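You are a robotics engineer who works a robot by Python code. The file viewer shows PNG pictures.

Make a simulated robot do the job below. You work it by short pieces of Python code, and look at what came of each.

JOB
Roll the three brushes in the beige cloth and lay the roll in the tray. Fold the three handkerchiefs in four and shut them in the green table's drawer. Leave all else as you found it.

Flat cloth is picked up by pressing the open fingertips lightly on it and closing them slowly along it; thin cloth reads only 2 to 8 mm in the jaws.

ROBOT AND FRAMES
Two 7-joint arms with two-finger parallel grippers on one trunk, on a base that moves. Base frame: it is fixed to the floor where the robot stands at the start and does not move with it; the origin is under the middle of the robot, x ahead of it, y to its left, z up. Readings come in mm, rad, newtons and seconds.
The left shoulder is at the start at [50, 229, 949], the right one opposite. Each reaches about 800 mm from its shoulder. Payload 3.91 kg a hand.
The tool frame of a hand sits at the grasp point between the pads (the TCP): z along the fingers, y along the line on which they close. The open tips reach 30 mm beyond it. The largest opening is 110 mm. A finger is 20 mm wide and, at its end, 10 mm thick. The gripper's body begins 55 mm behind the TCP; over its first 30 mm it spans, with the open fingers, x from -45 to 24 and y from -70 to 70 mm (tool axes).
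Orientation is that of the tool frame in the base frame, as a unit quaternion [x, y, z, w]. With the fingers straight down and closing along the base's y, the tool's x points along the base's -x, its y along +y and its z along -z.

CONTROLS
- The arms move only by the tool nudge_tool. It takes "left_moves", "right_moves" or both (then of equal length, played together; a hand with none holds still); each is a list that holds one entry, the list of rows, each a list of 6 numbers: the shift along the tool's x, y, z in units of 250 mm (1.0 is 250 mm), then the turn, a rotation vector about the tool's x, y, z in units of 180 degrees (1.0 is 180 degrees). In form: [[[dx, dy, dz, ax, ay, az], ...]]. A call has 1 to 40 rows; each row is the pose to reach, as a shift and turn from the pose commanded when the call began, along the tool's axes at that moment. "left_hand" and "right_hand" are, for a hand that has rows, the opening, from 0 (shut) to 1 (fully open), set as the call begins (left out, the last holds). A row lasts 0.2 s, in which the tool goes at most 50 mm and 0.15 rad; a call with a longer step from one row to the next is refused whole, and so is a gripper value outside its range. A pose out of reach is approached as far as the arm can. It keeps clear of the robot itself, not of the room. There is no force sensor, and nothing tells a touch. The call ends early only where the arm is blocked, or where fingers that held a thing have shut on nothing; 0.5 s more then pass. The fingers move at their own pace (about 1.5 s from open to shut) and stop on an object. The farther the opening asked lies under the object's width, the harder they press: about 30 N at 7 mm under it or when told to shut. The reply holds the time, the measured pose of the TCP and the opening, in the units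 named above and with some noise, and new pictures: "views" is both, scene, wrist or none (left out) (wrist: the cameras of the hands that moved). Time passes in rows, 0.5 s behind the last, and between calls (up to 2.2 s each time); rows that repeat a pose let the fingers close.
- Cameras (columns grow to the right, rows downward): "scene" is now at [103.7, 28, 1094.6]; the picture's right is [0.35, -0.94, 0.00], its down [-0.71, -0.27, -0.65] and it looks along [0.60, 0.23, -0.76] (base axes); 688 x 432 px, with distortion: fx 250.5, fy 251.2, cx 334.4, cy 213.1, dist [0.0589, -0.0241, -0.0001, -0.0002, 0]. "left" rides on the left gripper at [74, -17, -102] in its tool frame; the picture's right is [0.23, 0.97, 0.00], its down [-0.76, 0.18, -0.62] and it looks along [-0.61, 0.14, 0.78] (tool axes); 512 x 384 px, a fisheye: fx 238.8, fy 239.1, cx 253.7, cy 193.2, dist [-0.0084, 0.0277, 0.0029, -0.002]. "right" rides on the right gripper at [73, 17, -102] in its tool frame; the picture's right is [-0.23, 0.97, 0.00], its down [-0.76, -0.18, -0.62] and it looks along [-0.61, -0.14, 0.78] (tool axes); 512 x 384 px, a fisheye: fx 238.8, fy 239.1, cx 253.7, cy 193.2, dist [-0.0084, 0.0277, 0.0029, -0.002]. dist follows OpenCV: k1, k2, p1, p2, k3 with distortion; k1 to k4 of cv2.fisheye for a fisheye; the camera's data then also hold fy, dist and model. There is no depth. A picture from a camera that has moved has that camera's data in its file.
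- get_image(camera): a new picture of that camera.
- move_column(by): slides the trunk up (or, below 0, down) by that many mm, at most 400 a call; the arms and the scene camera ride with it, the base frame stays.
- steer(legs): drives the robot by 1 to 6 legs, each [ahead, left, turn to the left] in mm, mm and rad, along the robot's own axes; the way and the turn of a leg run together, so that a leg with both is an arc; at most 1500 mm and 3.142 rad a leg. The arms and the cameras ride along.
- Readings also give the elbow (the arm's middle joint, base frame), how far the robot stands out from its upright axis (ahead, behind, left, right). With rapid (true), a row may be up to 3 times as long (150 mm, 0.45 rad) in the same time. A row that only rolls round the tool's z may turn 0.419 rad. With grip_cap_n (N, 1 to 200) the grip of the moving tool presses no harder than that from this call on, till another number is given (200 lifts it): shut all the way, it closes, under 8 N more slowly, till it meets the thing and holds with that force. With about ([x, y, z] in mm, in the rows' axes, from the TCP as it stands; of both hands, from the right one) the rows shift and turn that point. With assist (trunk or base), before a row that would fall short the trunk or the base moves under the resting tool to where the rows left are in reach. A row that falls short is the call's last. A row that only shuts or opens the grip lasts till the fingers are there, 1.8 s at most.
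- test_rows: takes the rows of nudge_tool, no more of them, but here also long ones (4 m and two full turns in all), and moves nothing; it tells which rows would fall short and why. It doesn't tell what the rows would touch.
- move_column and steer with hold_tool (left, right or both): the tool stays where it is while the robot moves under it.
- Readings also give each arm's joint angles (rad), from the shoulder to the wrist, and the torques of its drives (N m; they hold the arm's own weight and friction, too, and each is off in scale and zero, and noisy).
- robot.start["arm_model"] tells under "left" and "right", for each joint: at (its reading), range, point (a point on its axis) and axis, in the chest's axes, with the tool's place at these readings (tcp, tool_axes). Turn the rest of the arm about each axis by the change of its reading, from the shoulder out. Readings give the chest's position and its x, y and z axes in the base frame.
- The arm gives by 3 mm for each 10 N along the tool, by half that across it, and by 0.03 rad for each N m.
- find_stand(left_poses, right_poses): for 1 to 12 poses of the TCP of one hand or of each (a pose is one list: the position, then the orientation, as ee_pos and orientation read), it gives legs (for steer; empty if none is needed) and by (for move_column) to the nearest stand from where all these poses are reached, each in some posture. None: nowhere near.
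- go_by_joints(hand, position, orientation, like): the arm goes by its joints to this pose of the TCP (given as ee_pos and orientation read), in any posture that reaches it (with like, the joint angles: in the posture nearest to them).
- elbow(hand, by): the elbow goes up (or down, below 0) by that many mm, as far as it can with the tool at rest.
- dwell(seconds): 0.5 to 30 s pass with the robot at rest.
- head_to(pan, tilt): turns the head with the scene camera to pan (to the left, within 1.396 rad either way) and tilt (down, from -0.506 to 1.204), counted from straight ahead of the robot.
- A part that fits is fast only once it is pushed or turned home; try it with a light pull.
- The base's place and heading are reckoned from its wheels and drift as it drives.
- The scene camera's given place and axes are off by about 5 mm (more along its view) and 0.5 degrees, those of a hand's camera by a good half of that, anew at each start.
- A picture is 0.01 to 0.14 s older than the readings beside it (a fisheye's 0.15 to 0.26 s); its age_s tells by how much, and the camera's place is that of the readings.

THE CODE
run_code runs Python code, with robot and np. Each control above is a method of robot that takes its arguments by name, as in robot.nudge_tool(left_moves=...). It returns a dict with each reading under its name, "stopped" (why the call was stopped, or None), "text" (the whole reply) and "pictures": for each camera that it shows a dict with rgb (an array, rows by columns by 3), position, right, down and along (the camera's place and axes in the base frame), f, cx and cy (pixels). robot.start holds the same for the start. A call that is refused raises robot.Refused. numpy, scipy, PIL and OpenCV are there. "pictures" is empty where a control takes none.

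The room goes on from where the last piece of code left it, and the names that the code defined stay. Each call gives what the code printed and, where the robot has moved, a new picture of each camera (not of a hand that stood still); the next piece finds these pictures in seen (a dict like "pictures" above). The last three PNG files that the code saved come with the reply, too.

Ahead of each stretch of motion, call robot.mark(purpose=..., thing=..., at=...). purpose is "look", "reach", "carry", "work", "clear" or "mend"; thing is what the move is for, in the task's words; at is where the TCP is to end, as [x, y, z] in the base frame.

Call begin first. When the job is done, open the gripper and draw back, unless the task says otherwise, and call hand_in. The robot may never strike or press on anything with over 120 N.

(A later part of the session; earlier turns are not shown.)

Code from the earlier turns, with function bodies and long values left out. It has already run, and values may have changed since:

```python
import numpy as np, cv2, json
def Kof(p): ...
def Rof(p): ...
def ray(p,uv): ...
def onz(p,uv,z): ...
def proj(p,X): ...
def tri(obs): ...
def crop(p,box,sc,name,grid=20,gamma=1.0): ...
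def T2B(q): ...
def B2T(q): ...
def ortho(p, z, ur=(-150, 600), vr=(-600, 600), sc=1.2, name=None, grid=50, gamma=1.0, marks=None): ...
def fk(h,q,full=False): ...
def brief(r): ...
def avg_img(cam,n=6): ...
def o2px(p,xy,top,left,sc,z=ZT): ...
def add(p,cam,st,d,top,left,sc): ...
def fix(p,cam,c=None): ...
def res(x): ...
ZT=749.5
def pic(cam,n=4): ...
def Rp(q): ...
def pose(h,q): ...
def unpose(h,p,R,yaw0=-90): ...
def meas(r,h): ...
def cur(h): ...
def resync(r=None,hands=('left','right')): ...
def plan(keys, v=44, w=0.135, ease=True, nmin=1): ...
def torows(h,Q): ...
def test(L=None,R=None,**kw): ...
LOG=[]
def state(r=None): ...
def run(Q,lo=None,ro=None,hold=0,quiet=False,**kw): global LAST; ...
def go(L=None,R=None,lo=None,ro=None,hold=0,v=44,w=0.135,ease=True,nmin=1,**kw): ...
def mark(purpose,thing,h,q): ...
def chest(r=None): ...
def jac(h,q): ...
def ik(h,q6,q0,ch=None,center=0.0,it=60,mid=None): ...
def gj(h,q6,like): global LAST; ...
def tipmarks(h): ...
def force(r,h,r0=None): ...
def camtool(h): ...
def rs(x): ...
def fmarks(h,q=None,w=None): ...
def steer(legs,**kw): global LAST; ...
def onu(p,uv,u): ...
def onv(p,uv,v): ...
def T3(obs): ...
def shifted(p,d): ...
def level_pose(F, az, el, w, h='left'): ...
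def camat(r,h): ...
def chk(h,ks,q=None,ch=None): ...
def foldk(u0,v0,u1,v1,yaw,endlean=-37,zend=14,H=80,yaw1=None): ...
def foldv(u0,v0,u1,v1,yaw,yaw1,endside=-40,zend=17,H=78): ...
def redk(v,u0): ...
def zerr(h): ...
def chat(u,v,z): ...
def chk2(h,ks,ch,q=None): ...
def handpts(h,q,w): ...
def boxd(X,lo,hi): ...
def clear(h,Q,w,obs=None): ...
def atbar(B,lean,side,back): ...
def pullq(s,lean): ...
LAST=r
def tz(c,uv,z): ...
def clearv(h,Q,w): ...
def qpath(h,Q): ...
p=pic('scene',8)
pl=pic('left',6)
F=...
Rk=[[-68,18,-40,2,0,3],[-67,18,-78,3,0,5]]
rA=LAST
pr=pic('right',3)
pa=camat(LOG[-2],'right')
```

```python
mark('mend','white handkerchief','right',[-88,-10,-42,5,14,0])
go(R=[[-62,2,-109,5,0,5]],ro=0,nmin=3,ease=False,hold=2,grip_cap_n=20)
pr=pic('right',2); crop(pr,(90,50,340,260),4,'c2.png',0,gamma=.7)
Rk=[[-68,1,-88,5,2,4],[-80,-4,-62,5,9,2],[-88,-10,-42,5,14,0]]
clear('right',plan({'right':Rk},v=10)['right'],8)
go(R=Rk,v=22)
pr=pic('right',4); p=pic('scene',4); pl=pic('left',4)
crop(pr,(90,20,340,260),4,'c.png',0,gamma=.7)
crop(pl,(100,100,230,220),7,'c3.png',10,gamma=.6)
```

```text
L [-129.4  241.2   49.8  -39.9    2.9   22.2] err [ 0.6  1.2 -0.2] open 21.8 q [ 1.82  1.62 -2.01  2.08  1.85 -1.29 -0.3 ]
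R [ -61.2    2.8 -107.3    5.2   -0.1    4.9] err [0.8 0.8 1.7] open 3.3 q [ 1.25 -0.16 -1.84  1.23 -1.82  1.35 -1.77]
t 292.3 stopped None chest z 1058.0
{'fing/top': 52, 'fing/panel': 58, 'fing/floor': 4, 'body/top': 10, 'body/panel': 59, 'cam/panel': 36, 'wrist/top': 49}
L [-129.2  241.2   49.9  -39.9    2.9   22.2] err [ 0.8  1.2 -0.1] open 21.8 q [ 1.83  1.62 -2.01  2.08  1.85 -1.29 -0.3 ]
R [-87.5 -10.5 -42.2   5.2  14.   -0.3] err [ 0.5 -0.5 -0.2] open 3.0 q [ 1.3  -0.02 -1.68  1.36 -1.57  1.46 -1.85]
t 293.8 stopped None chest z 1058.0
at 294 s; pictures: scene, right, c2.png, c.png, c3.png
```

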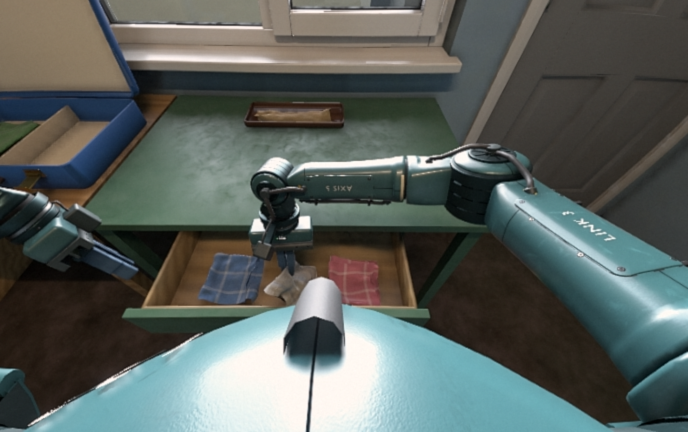

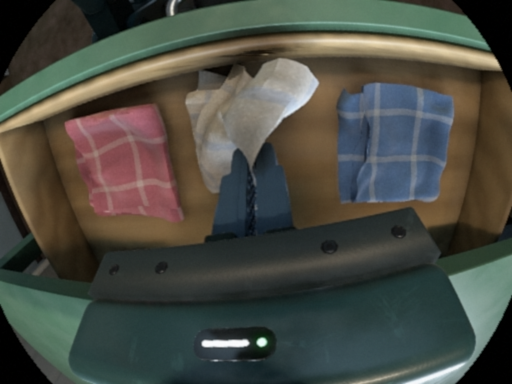

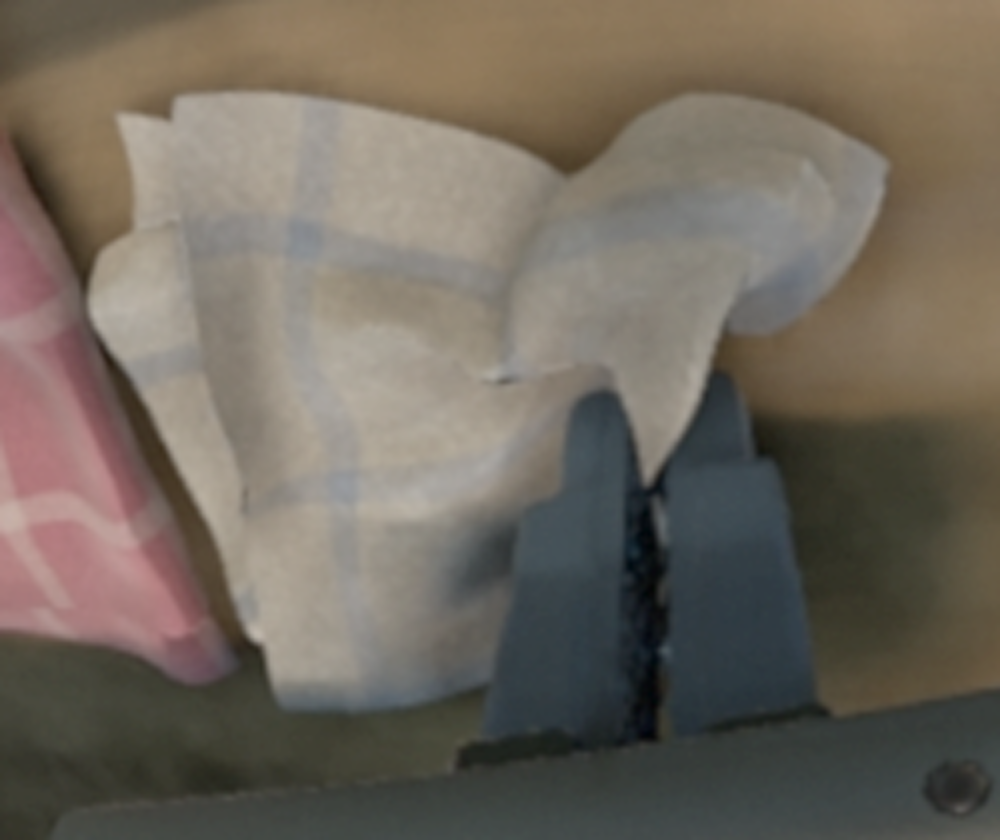

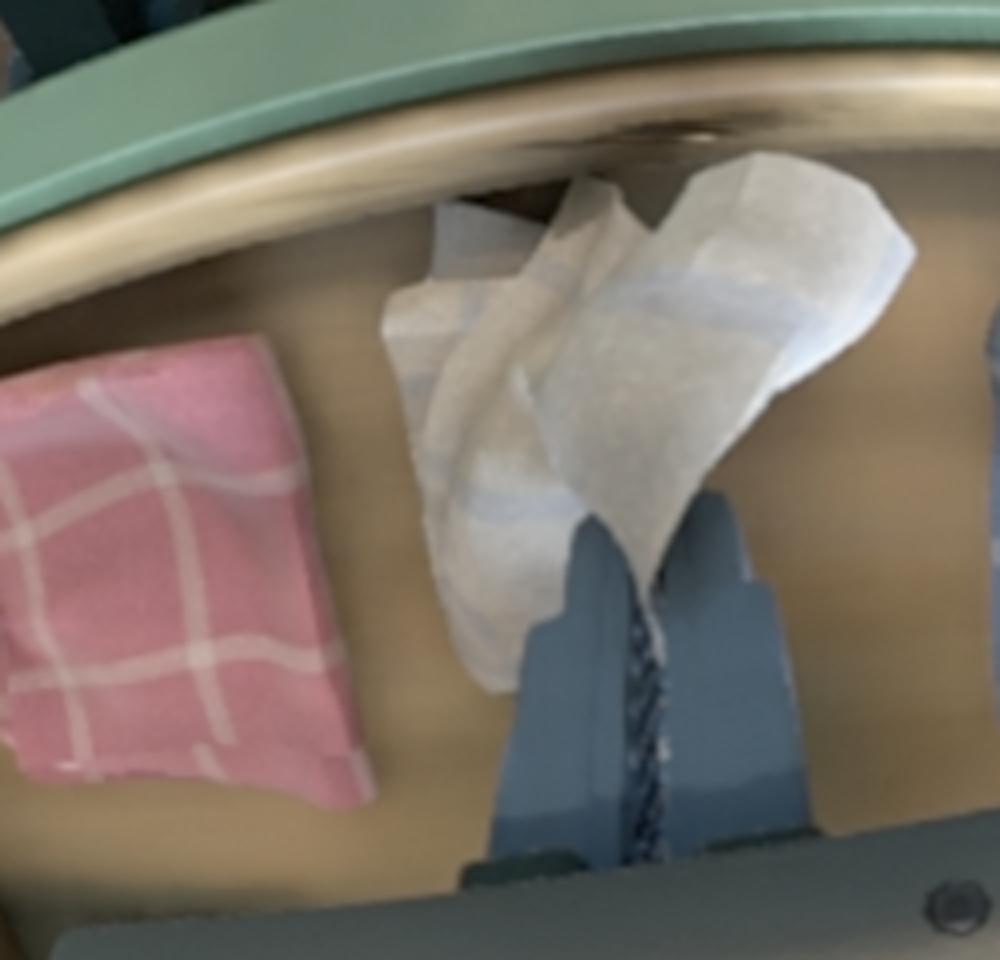

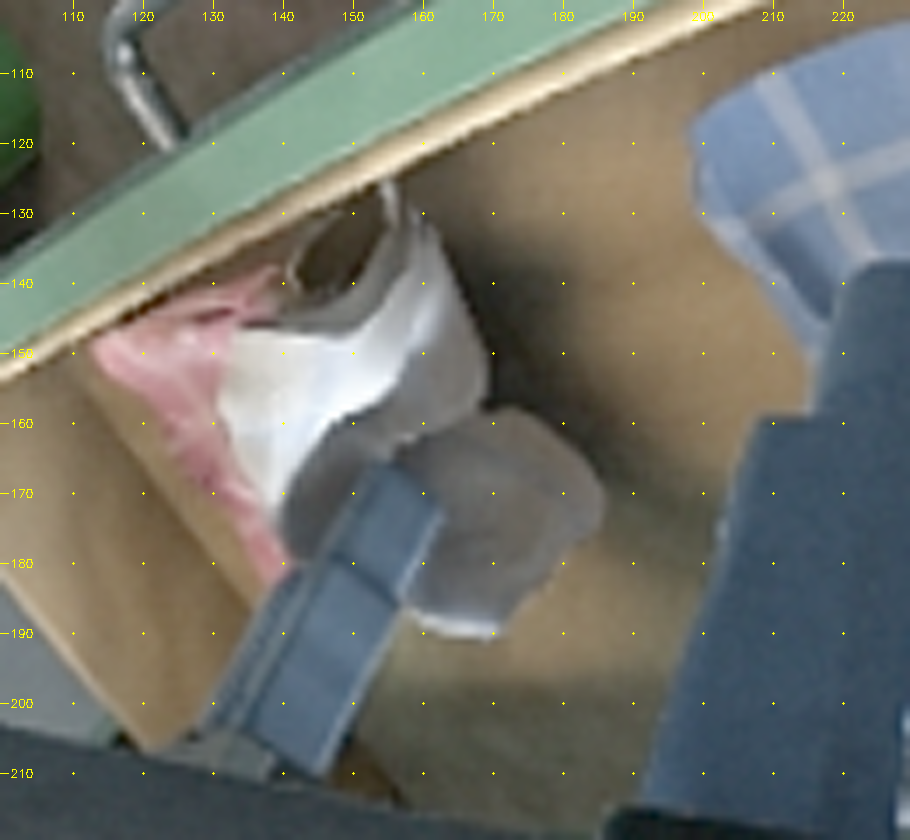

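```python
crop(p,(250,245,335,315),11,'c.png',5,gamma=.7)
crop(pr,(170,45,335,200),6,'c2.png',10,gamma=.7)
for a in [(318,83),(281,58),(300,63),(283,118),(237,64),(199,71)]:
    print(a,[ (z,proj(pl,onz(pr,a,ZT+z)).round().tolist(),proj(p,onz(pr,a,ZT+z)).round().tolist(),tz(pr,a,z)[:2].round().tolist()) for z in(-40,-70,-100)])
```

```text
(318, 83) [(-40, [156.0, 149.0], [265.0, 290.0], [-130.0, 33.0]), (-70, [171.0, 136.0], [265.0, 296.0], [-130.0, 40.0]), (-100, [185.0, 125.0], [264.0, 301.0], [-130.0, 47.0])]
(281, 58) [(-40, [143.0, 143.0], [274.0, 298.0], [-147.0, 13.0]), (-70, [155.0, 130.0], [275.0, 305.0], [-151.0, 16.0]), (-100, [166.0, 118.0], [276.0, 312.0], [-154.0, 18.0])]
(300, 63) [(-40, [148.0, 143.0], [269.0, 296.0], [-143.0, 24.0]), (-70, [161.0, 130.0], [269.0, 303.0], [-146.0, 29.0]), (-100, [173.0, 118.0], [269.0, 310.0], [-149.0, 34.0])]
(283, 118) [(-40, [155.0, 162.0], [278.0, 280.0], [-110.0, 10.0]), (-70, [169.0, 153.0], [280.0, 285.0], [-106.0, 12.0]), (-100, [181.0, 144.0], [281.0, 289.0], [-103.0, 14.0])]
(237, 64) [(-40, [135.0, 147.0], [287.0, 298.0], [-147.0, -13.0]), (-70, [145.0, 135.0], [290.0, 305.0], [-150.0, -16.0]), (-100, [154.0, 125.0], [293.0, 312.0], [-154.0, -18.0])]
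(199, 71) [(-40, [129.0, 150.0], [299.0, 298.0], [-147.0, -37.0]), (-70, [137.0, 140.0], [304.0, 305.0], [-151.0, -44.0]), (-100, [144.0, 130.0], [308.0, 312.0], [-154.0, -51.0])]
at 294 s; pictures: c.png, c2.png
```

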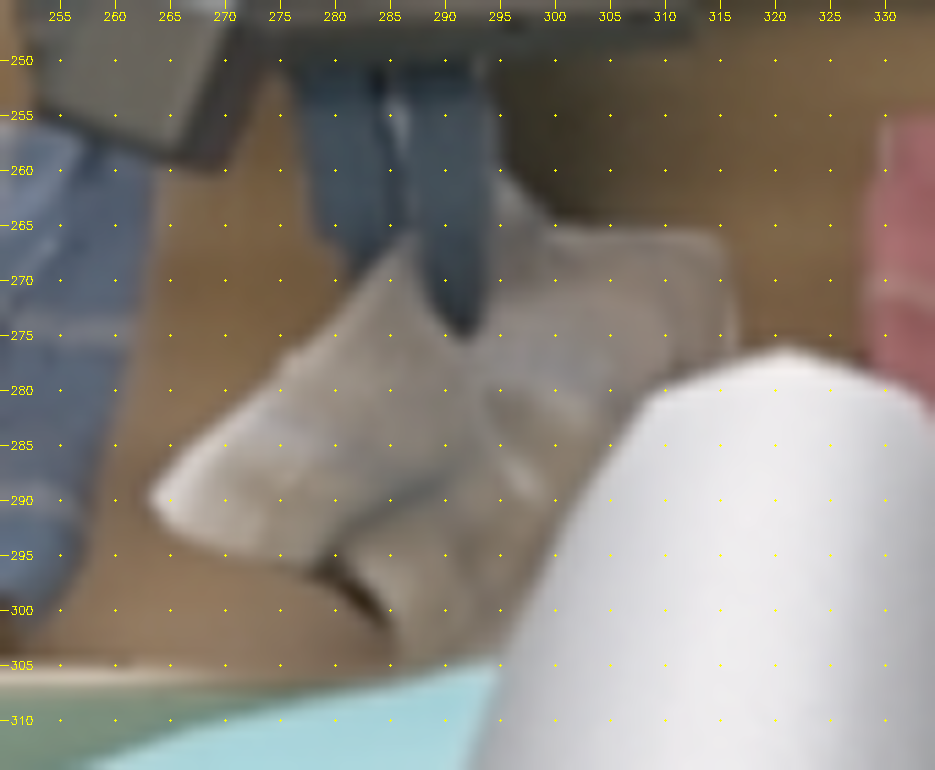

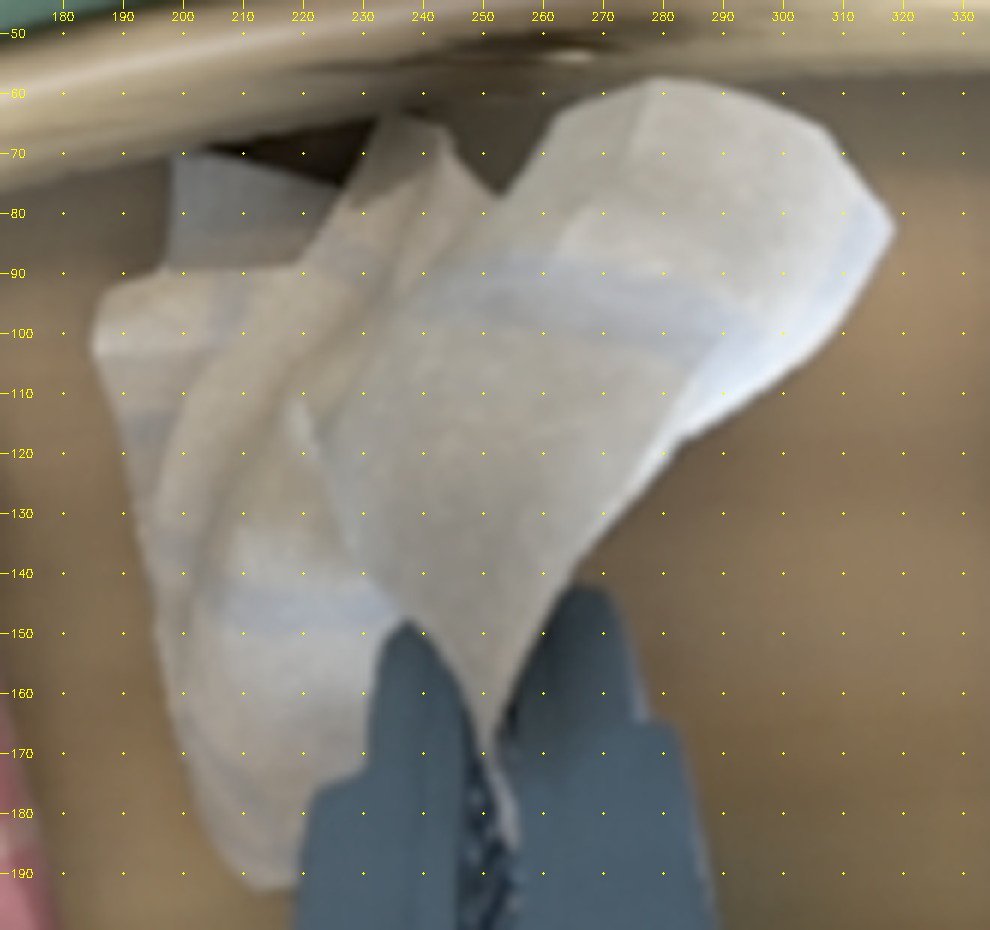

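```python
Rk=[[-79,3,-58,6,12,2],[-68,13,-80,7,6,5],[-61,19,-97,8,1,9]]
clear('right',plan({'right':Rk},v=6)['right'],24); test(R=Rk)
mark('mend','white handkerchief','right',Rk[-1])
go(R=Rk,v=18)
pr=pic('right',4); p=pic('scene',4); pl=pic('left',4)
ortho(pr,ZT-100,ur=(-170,20),vr=(-120,80),sc=5,name='o1.png',grid=20,gamma=.7,marks=fmarks('right'))
crop(pl,(110,100,240,220),7,'c3.png',10,gamma=.6)
```

```text
{'fing/top': 46, 'fing/panel': 58, 'fing/floor': 11, 'body/top': 3, 'body/panel': 59, 'cam/panel': 44, 'wrist/top': 51}
4 rows: every row is in reach
L [-129.2  241.1   49.8  -40.1    3.    22.1] err [ 0.8  1.1 -0.2] open 21.8 q [ 1.83  1.62 -2.01  2.08  1.85 -1.29 -0.3 ]
R [-61.   19.3 -96.9   8.    0.9   8.7] err [-0.   0.3  0.1] open 3.0 q [ 1.26 -0.27 -1.85  1.09 -1.76  1.42 -1.86]
t 295.5 stopped None chest z 1058.0
at 295 s; pictures: scene, right, o1.png, c3.png
```

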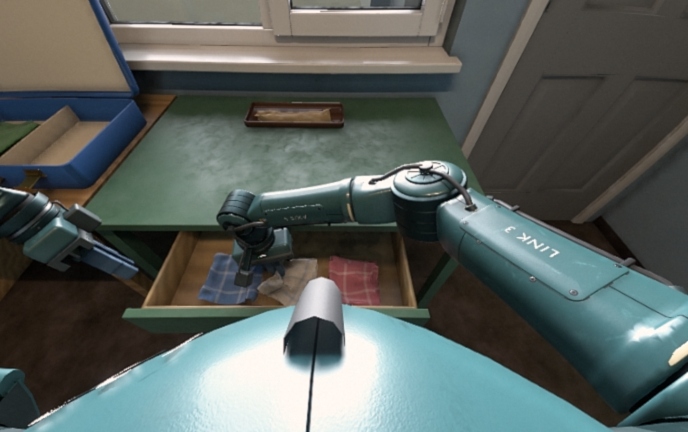

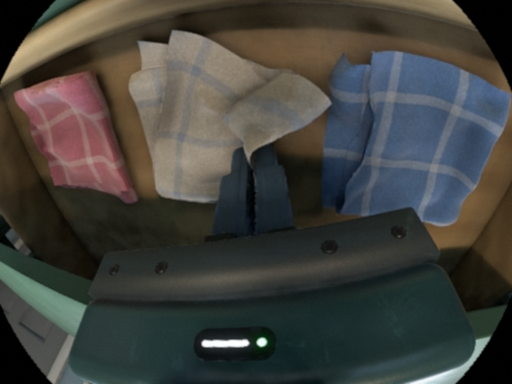

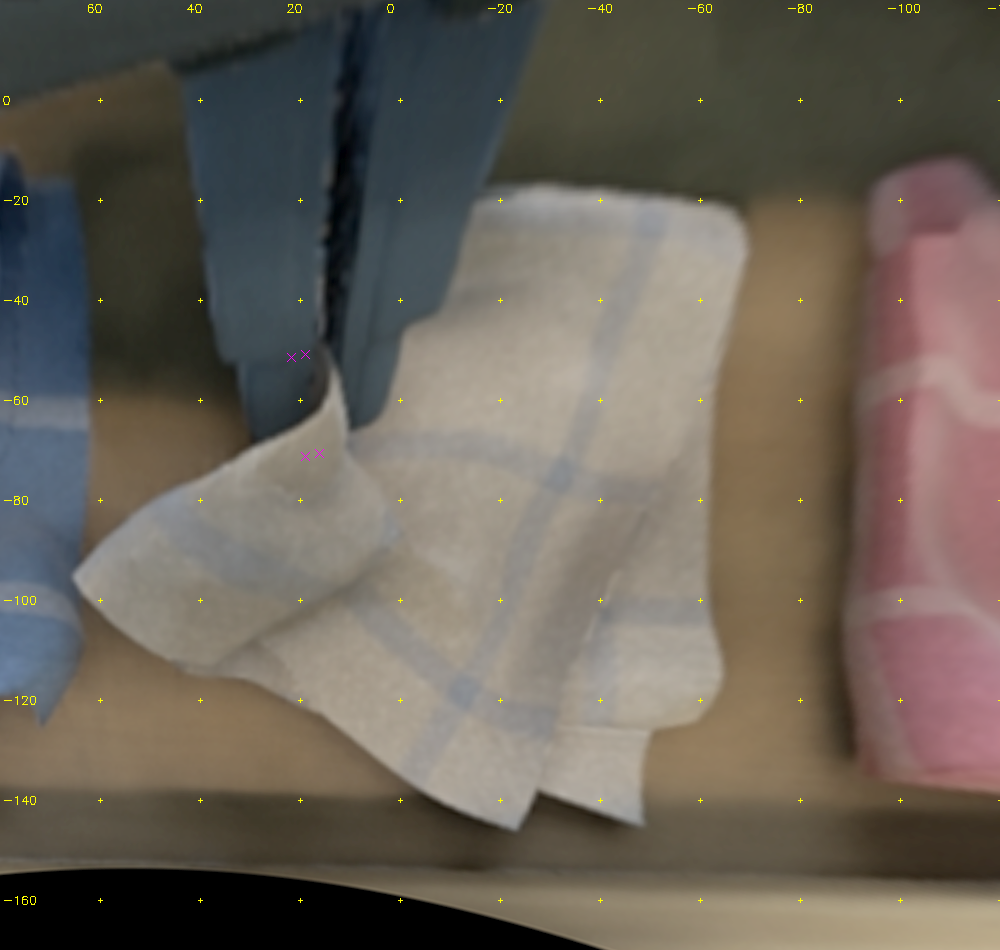

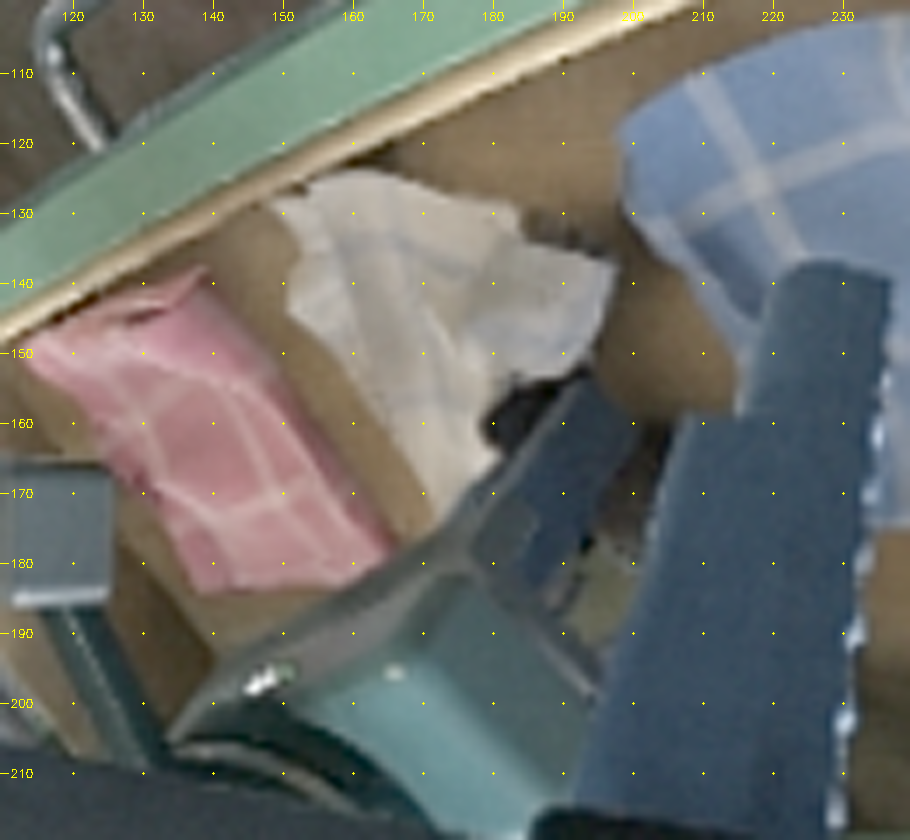

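```python
Rk3=[[-63,32,-88,6,-1,8],[-67,38,-55,3,-2,4],[-78,10,20,0,0,0]]
clear('right',plan({'right':Rk3},v=6)['right'],24)
mark('clear','white handkerchief','right',Rk3[-1])
go(R=[cur('right')],ro=24,ease=False,hold=1,quiet=True)
go(R=Rk3,v=24)
pr=pic('right',4); p=pic('scene',4); pl=pic('left',4)
ortho(pr,ZT-102,ur=(-180,40),vr=(-250,230),sc=2.6,name='o1.png',grid=20,gamma=.75)
crop(pr,(160,30,320,190),6,'c.png',0,gamma=.7)
crop(pl,(110,100,240,220),7,'c3.png',10,gamma=.6)
```

```text
{'fing/top': 47, 'fing/floor': 12, 'body/top': 4, 'body/panel': 58, 'cam/panel': 44, 'wrist/top': 53}
L [-129.3  241.2   49.6  -40.1    3.    22.1] err [ 0.7  1.2 -0.4] open 21.8 q [ 1.82  1.62 -2.02  2.08  1.85 -1.29 -0.3 ]
R [-78.4   9.6  19.8   0.1  -0.3  -0.3] err [-0.4 -0.4 -0.2] open 24.1 q [ 1.43 -0.05 -1.65  1.53 -1.71  1.49 -1.55]
t 298.4 stopped None chest z 1059.8
at 298 s; pictures: scene, right, o1.png, c.png, c3.png
```

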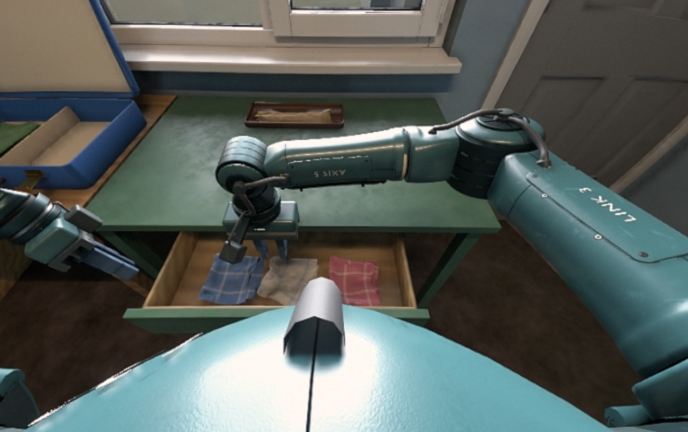

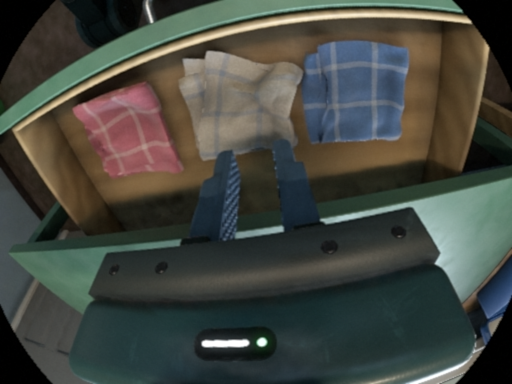

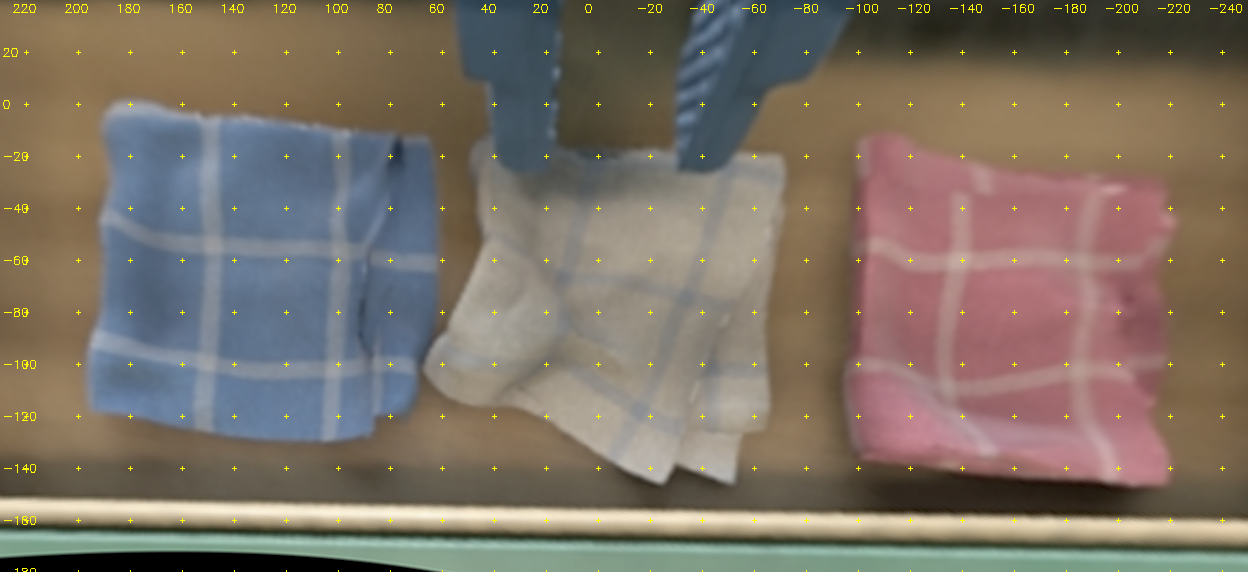

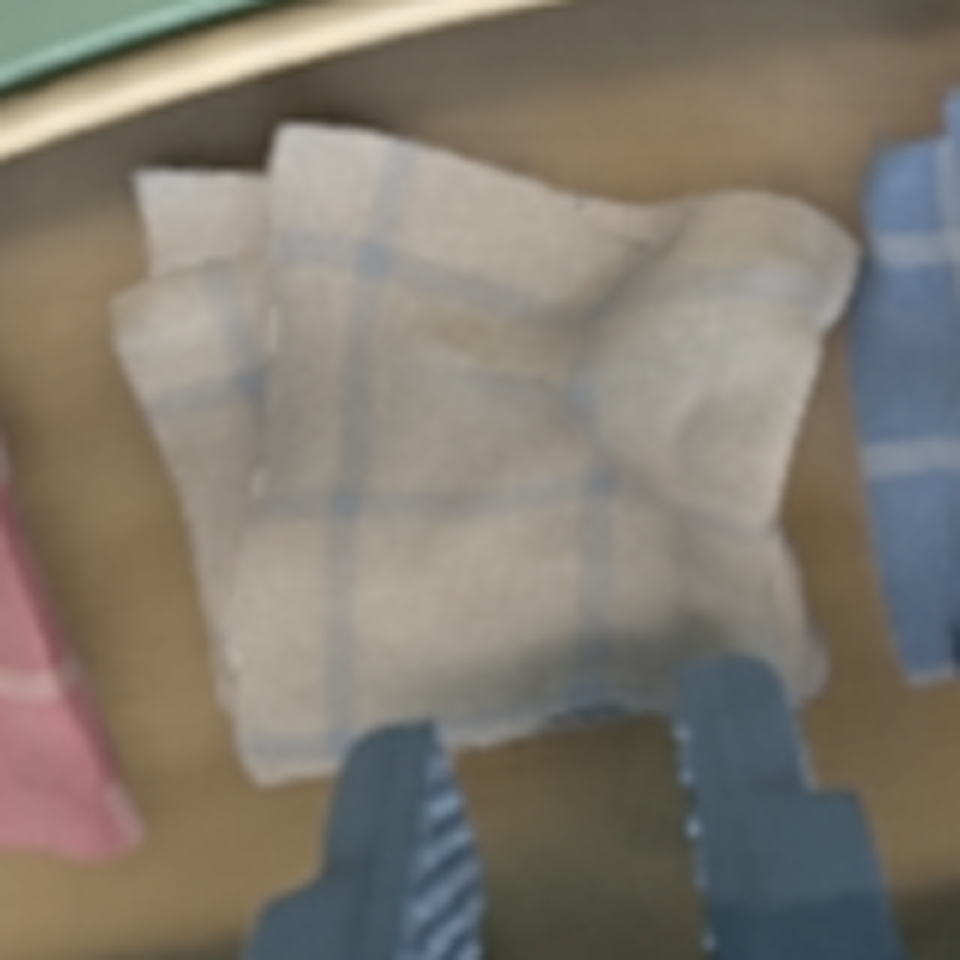

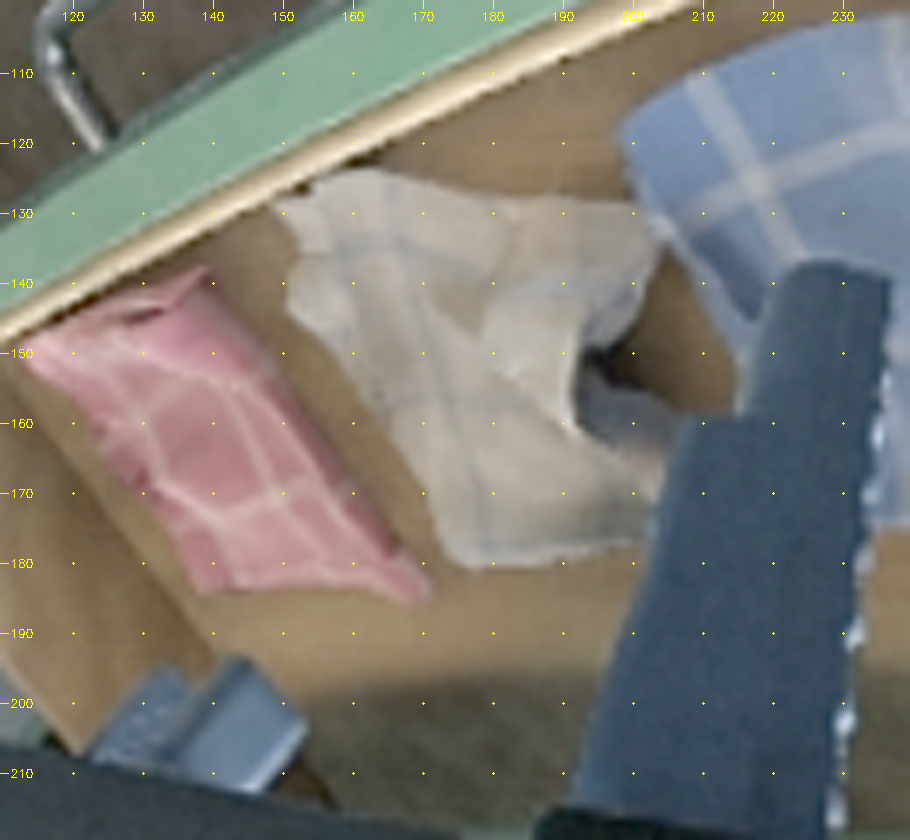

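```python
state()
pr=pic('right',5); p=pic('scene',6); pl=pic('left',5)
crop(p,(190,240,390,315),6,'c.png',10,gamma=.7)
print('arch',T3([(pr,(289,118)),(pl,(191.5,160))]),T3([(pr,(296,87)),(pl,(193,149))]))
print('near-left',T3([(pr,(303,71)),(pl,(204,131))]),'top corner',T3([(pr,(206.5,51)),(pl,(158,124.5))]),'bottom corner',T3([(pr,(182,58.5)),(pl,(148.5,128))]))
ortho(pl,ZT-100,ur=(-170,20),vr=(-120,80),sc=4.5,name='o2.png',grid=20,gamma=.6)
ortho(p,ZT-100,ur=(-170,20),vr=(-120,80),sc=4.5,name='o3.png',grid=20,gamma=.7)
```

```text
L [-129.3  241.2   49.6  -40.1    3.    22.1] err [ 0.7  1.2 -0.4] open 21.8 q [ 1.82  1.62 -2.02  2.08  1.85 -1.29 -0.3 ]
R [-78.4   9.6  19.8   0.1  -0.3  -0.3] err [-0.4 -0.4 -0.2] open 24.1 q [ 1.43 -0.05 -1.65  1.53 -1.71  1.49 -1.55]
t 298.4 stopped None chest z 1059.8
arch (array([-70.8,  41.1, -74.4]), [8.5, 8.5]) (array([-92.8,  54.4, -80.6]), [1.8, 1.8])
near-left (array([-103.9,   68.3, -108. ]), [3.3, 3.3]) top corner (array([-147. ,  -27.6, -115.4]), [2.1, 2.1]) bottom corner (array([-148.8,  -56. , -114.1]), [3.4, 3.4])
at 298 s; pictures: c.png, o2.png, o3.png
```

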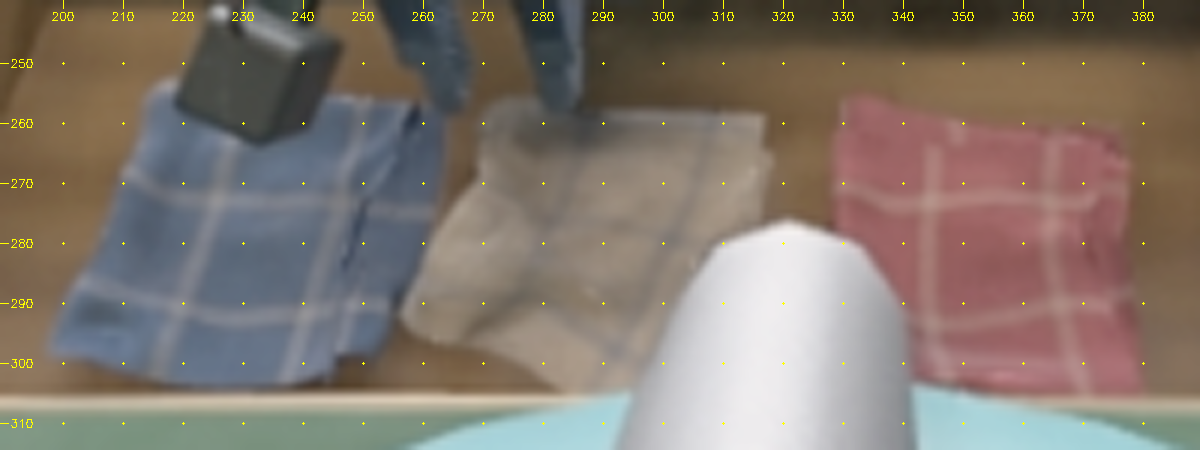

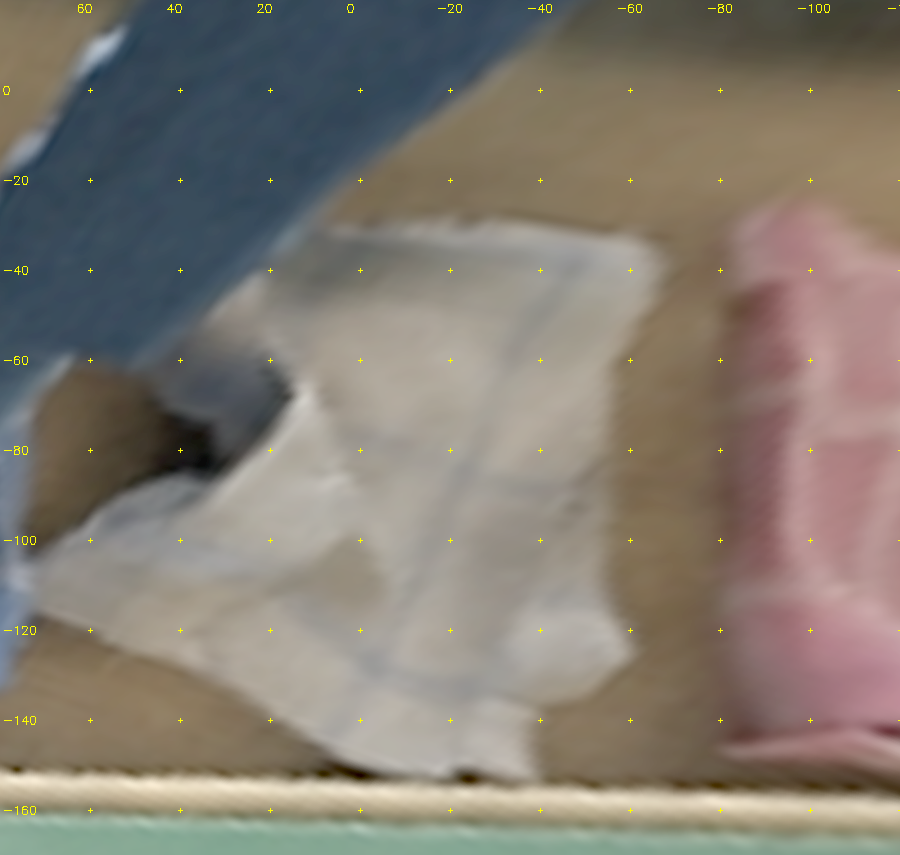

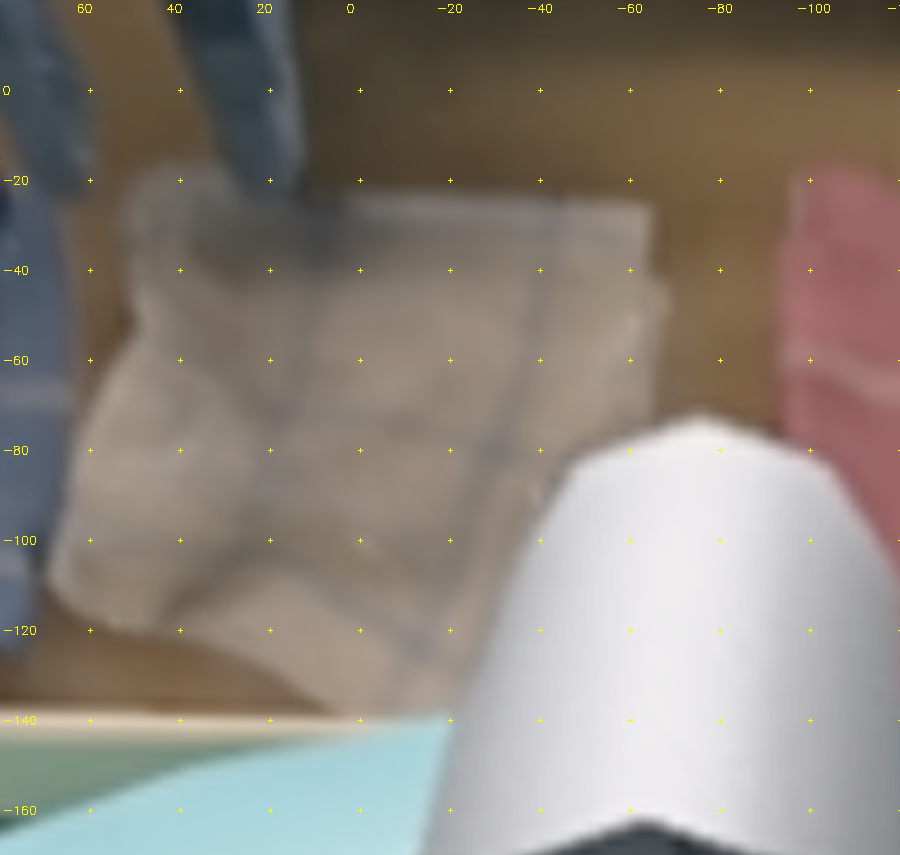

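```python
Rk=[[-88,40,-45,0,0,0],[-92,45,-85,0,0,0],[-96,45,-108.5,0,0,0]]
Rk2=[[-121,34,-108.5,0,0,0]]
clear('right',plan({'right':Rk+Rk2},v=8)['right'],5); test(R=Rk+Rk2)
mark('mend','white handkerchief','right',Rk2[-1])
go(R=Rk,ro=5,v=26)
pr=pic('right',3); pl=pic('left',3)
ortho(pr,ZT-102,ur=(-170,20),vr=(-120,100),sc=4.5,name='o1.png',grid=20,gamma=.7,marks=fmarks('right'))
crop(pl,(110,100,240,220),7,'c3.png',10,gamma=.6)
```

```text
{'fing/panel': 26, 'fing/floor': 3, 'fing/postl': 56, 'body/top': 46, 'body/panel': 8, 'cam/panel': 36}
6 rows: every row is in reach
L [-129.4  241.1   49.8  -40.     2.9   22.2] err [ 0.6  1.1 -0.2] open 21.8 q [ 1.82  1.62 -2.02  2.08  1.85 -1.29 -0.3 ]
R [ -96.3   45.6 -107.2    0.1   -0.2    0. ] err [-0.3  0.6  1.3] open 5.0 q [ 1.21 -0.22 -1.84  1.25 -1.86  1.3  -1.59]
t 300.4 stopped None chest z 1059.9
at 300 s; pictures: scene, right, o1.png, c3.png
```

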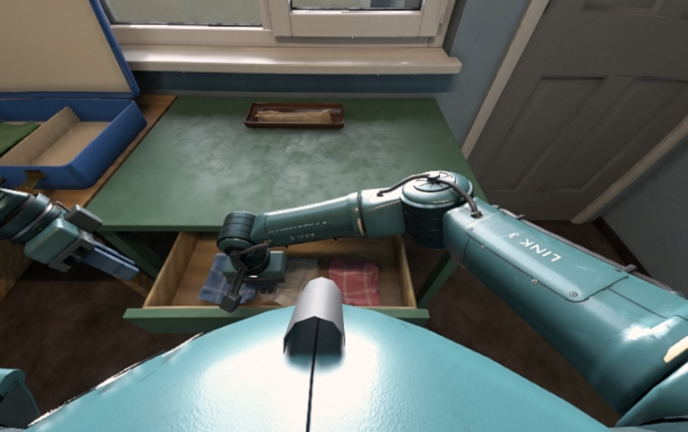

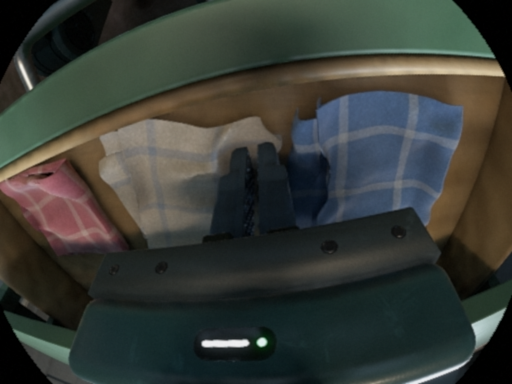

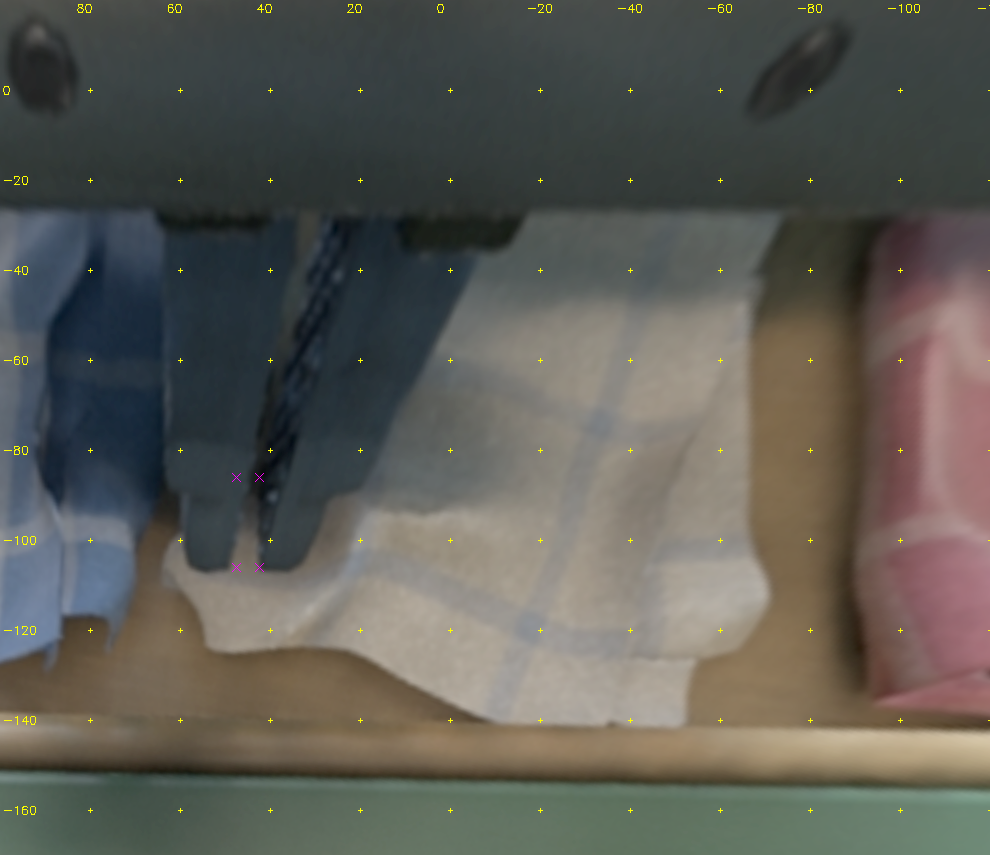

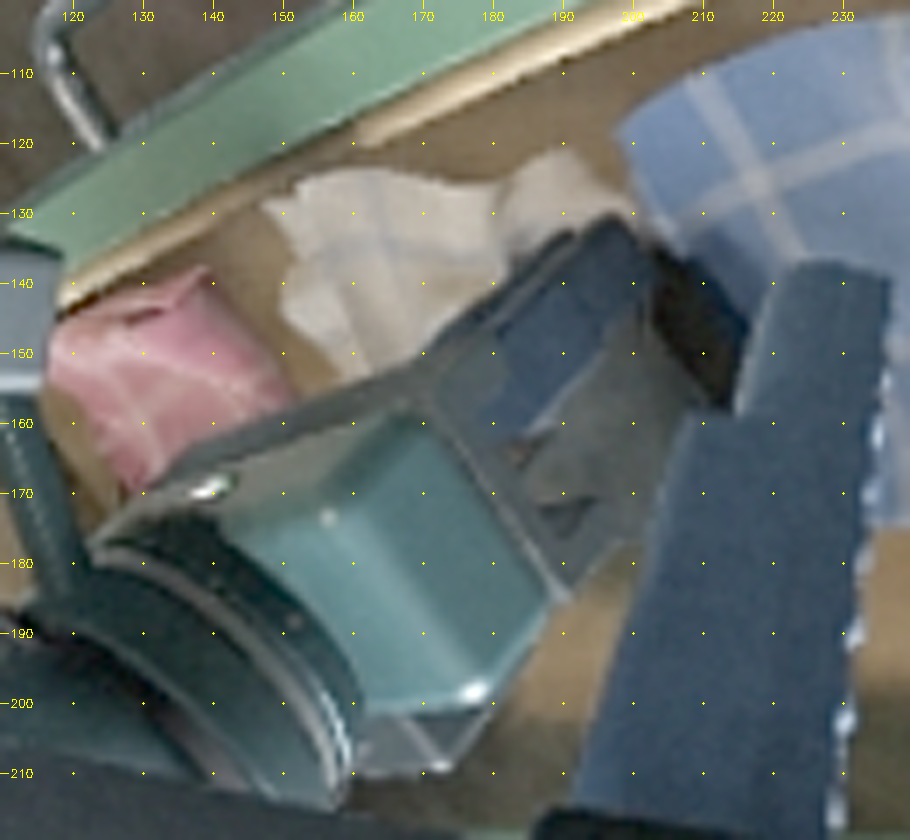

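```python
go(R=[[-117,42,-108.5,0,0,0]],v=10,quiet=True); print(zerr('right'))
Rk=[[-117,42,-80,0,0,0],[-100,20,-10,0,0,0],[-80,-20,45,0,0,0]]
mark('clear','white handkerchief','right',Rk[-1])
go(R=Rk,v=30)
pr=pic('right',4); p=pic('scene',4); pl=pic('left',4)
ortho(pr,ZT-102,ur=(-180,40),vr=(-250,230),sc=2.6,name='o1.png',grid=20,gamma=.75)
crop(p,(190,240,390,315),6,'c.png',10,gamma=.7)
crop(pl,(110,100,240,220),7,'c3.png',10,gamma=.6)
```

```text
[1.1 0.4 1.4]
L [-129.2  241.2   49.9  -39.9    2.9   22.2] err [ 0.8  1.2 -0.1] open 21.8 q [ 1.82  1.62 -2.02  2.08  1.85 -1.29 -0.3 ]
R [-80.  -20.1  45.2   0.   -0.1  -0.1] err [-0.  -0.1  0.2] open 5.3 q [ 1.49  0.04 -1.62  1.65 -1.66  1.52 -1.53]
t 303.5 stopped None chest z 1059.8
at 304 s; pictures: scene, right, o1.png, c.png, c3.png
```

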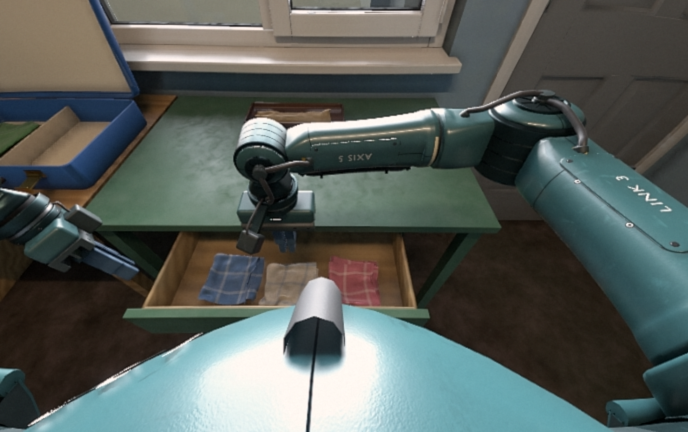

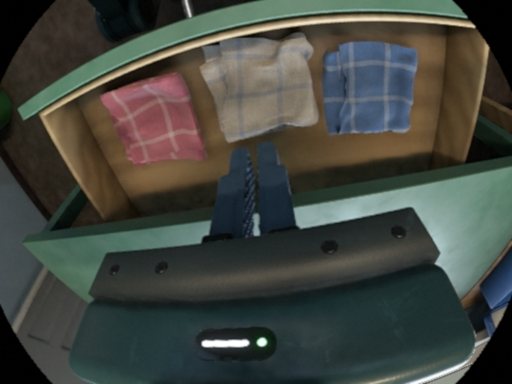

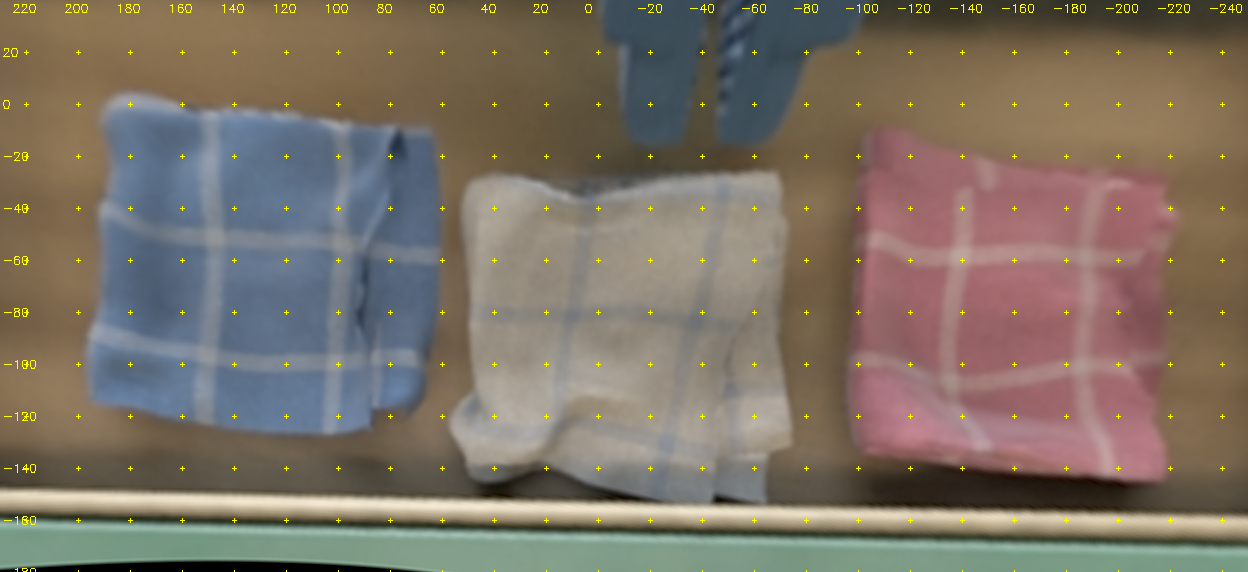

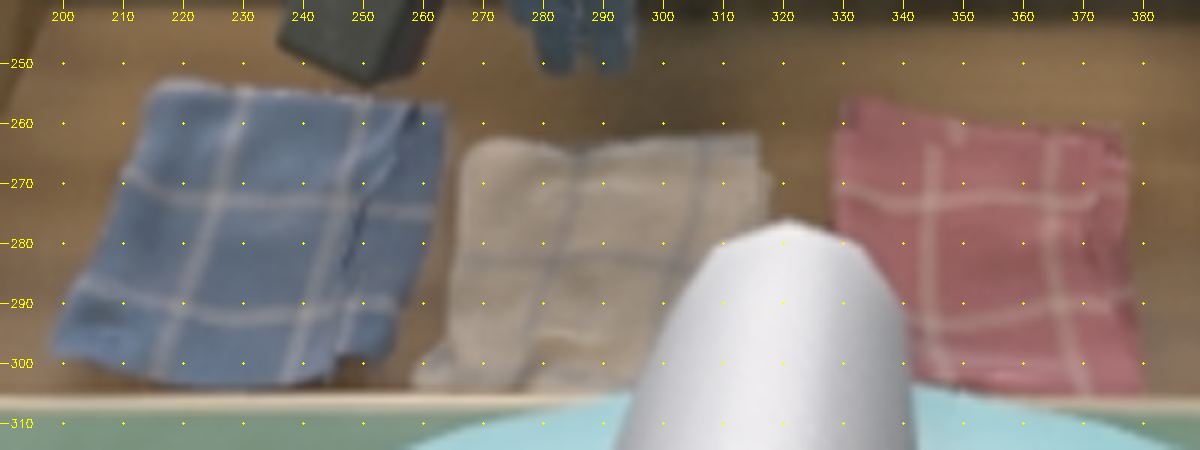

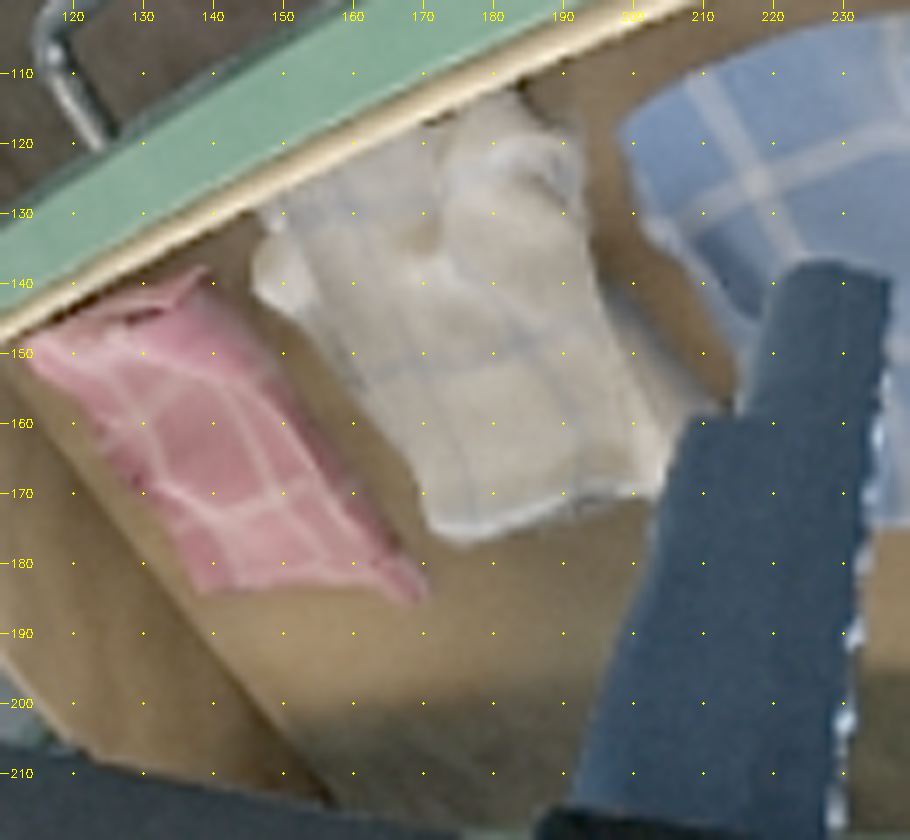

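```python
Lk=[[-198,112,18,-84,7,40],[-228,45,-25,-90,-4,45],[-225,14,-56,-90,-12,36]]
Rk=[[-70,-170,95,-20,0,0],[-65,-270,120,-40,0,0],[-65,-320,125,-50,0,0]]
K1=[-217.5,-1,-81.5,-90,-21,25]
clear('left',plan({'left':Lk+[K1]},v=8,w=.03)['left'],26); test(L=Lk+[K1],R=Rk+[Rk[-1]])
mark('reach','drawer handle','left',K1)
go(L=Lk,R=Rk,lo=26,ro=60,v=36)
rA=LAST
pl=pic('left',4)
im=pl['rgb'].copy()
for v in range(-50,51,10):
    x,y=proj(pl,T2B([-221,v,ZT-73.5])); cv2.circle(im,(int(round(x)),int(round(y))),1,(255,0,255),-1)
crop(im,(130,40,390,260),4,'c.png',10,gamma=.7)
```

```text
{'fing/panel': 8, 'fing/floor': 43, 'fing/bar': 6, 'fing/postl': 23, 'body/panel': 20, 'body/bar': 49, 'body/postl': 49, 'cam/panel': 38}
14 rows: every row is in reach
L [-224.9   15.   -56.2  -90.2  -11.9   36.1] err [ 0.1  1.  -0.2] open 25.7 q [ 0.89  1.24 -1.87  2.48  0.48 -0.58 -0.09]
R [ -65.3 -320.3  124.6  -49.8   -0.2   -0.3] err [-0.3 -0.3 -0.4] open 59.7 q [ 1.61  1.01 -1.48  2.12 -1.49  1.66 -1.16]
t 306.8 stopped None chest z 1059.4
at 307 s; pictures: scene, right, left, c.png
```

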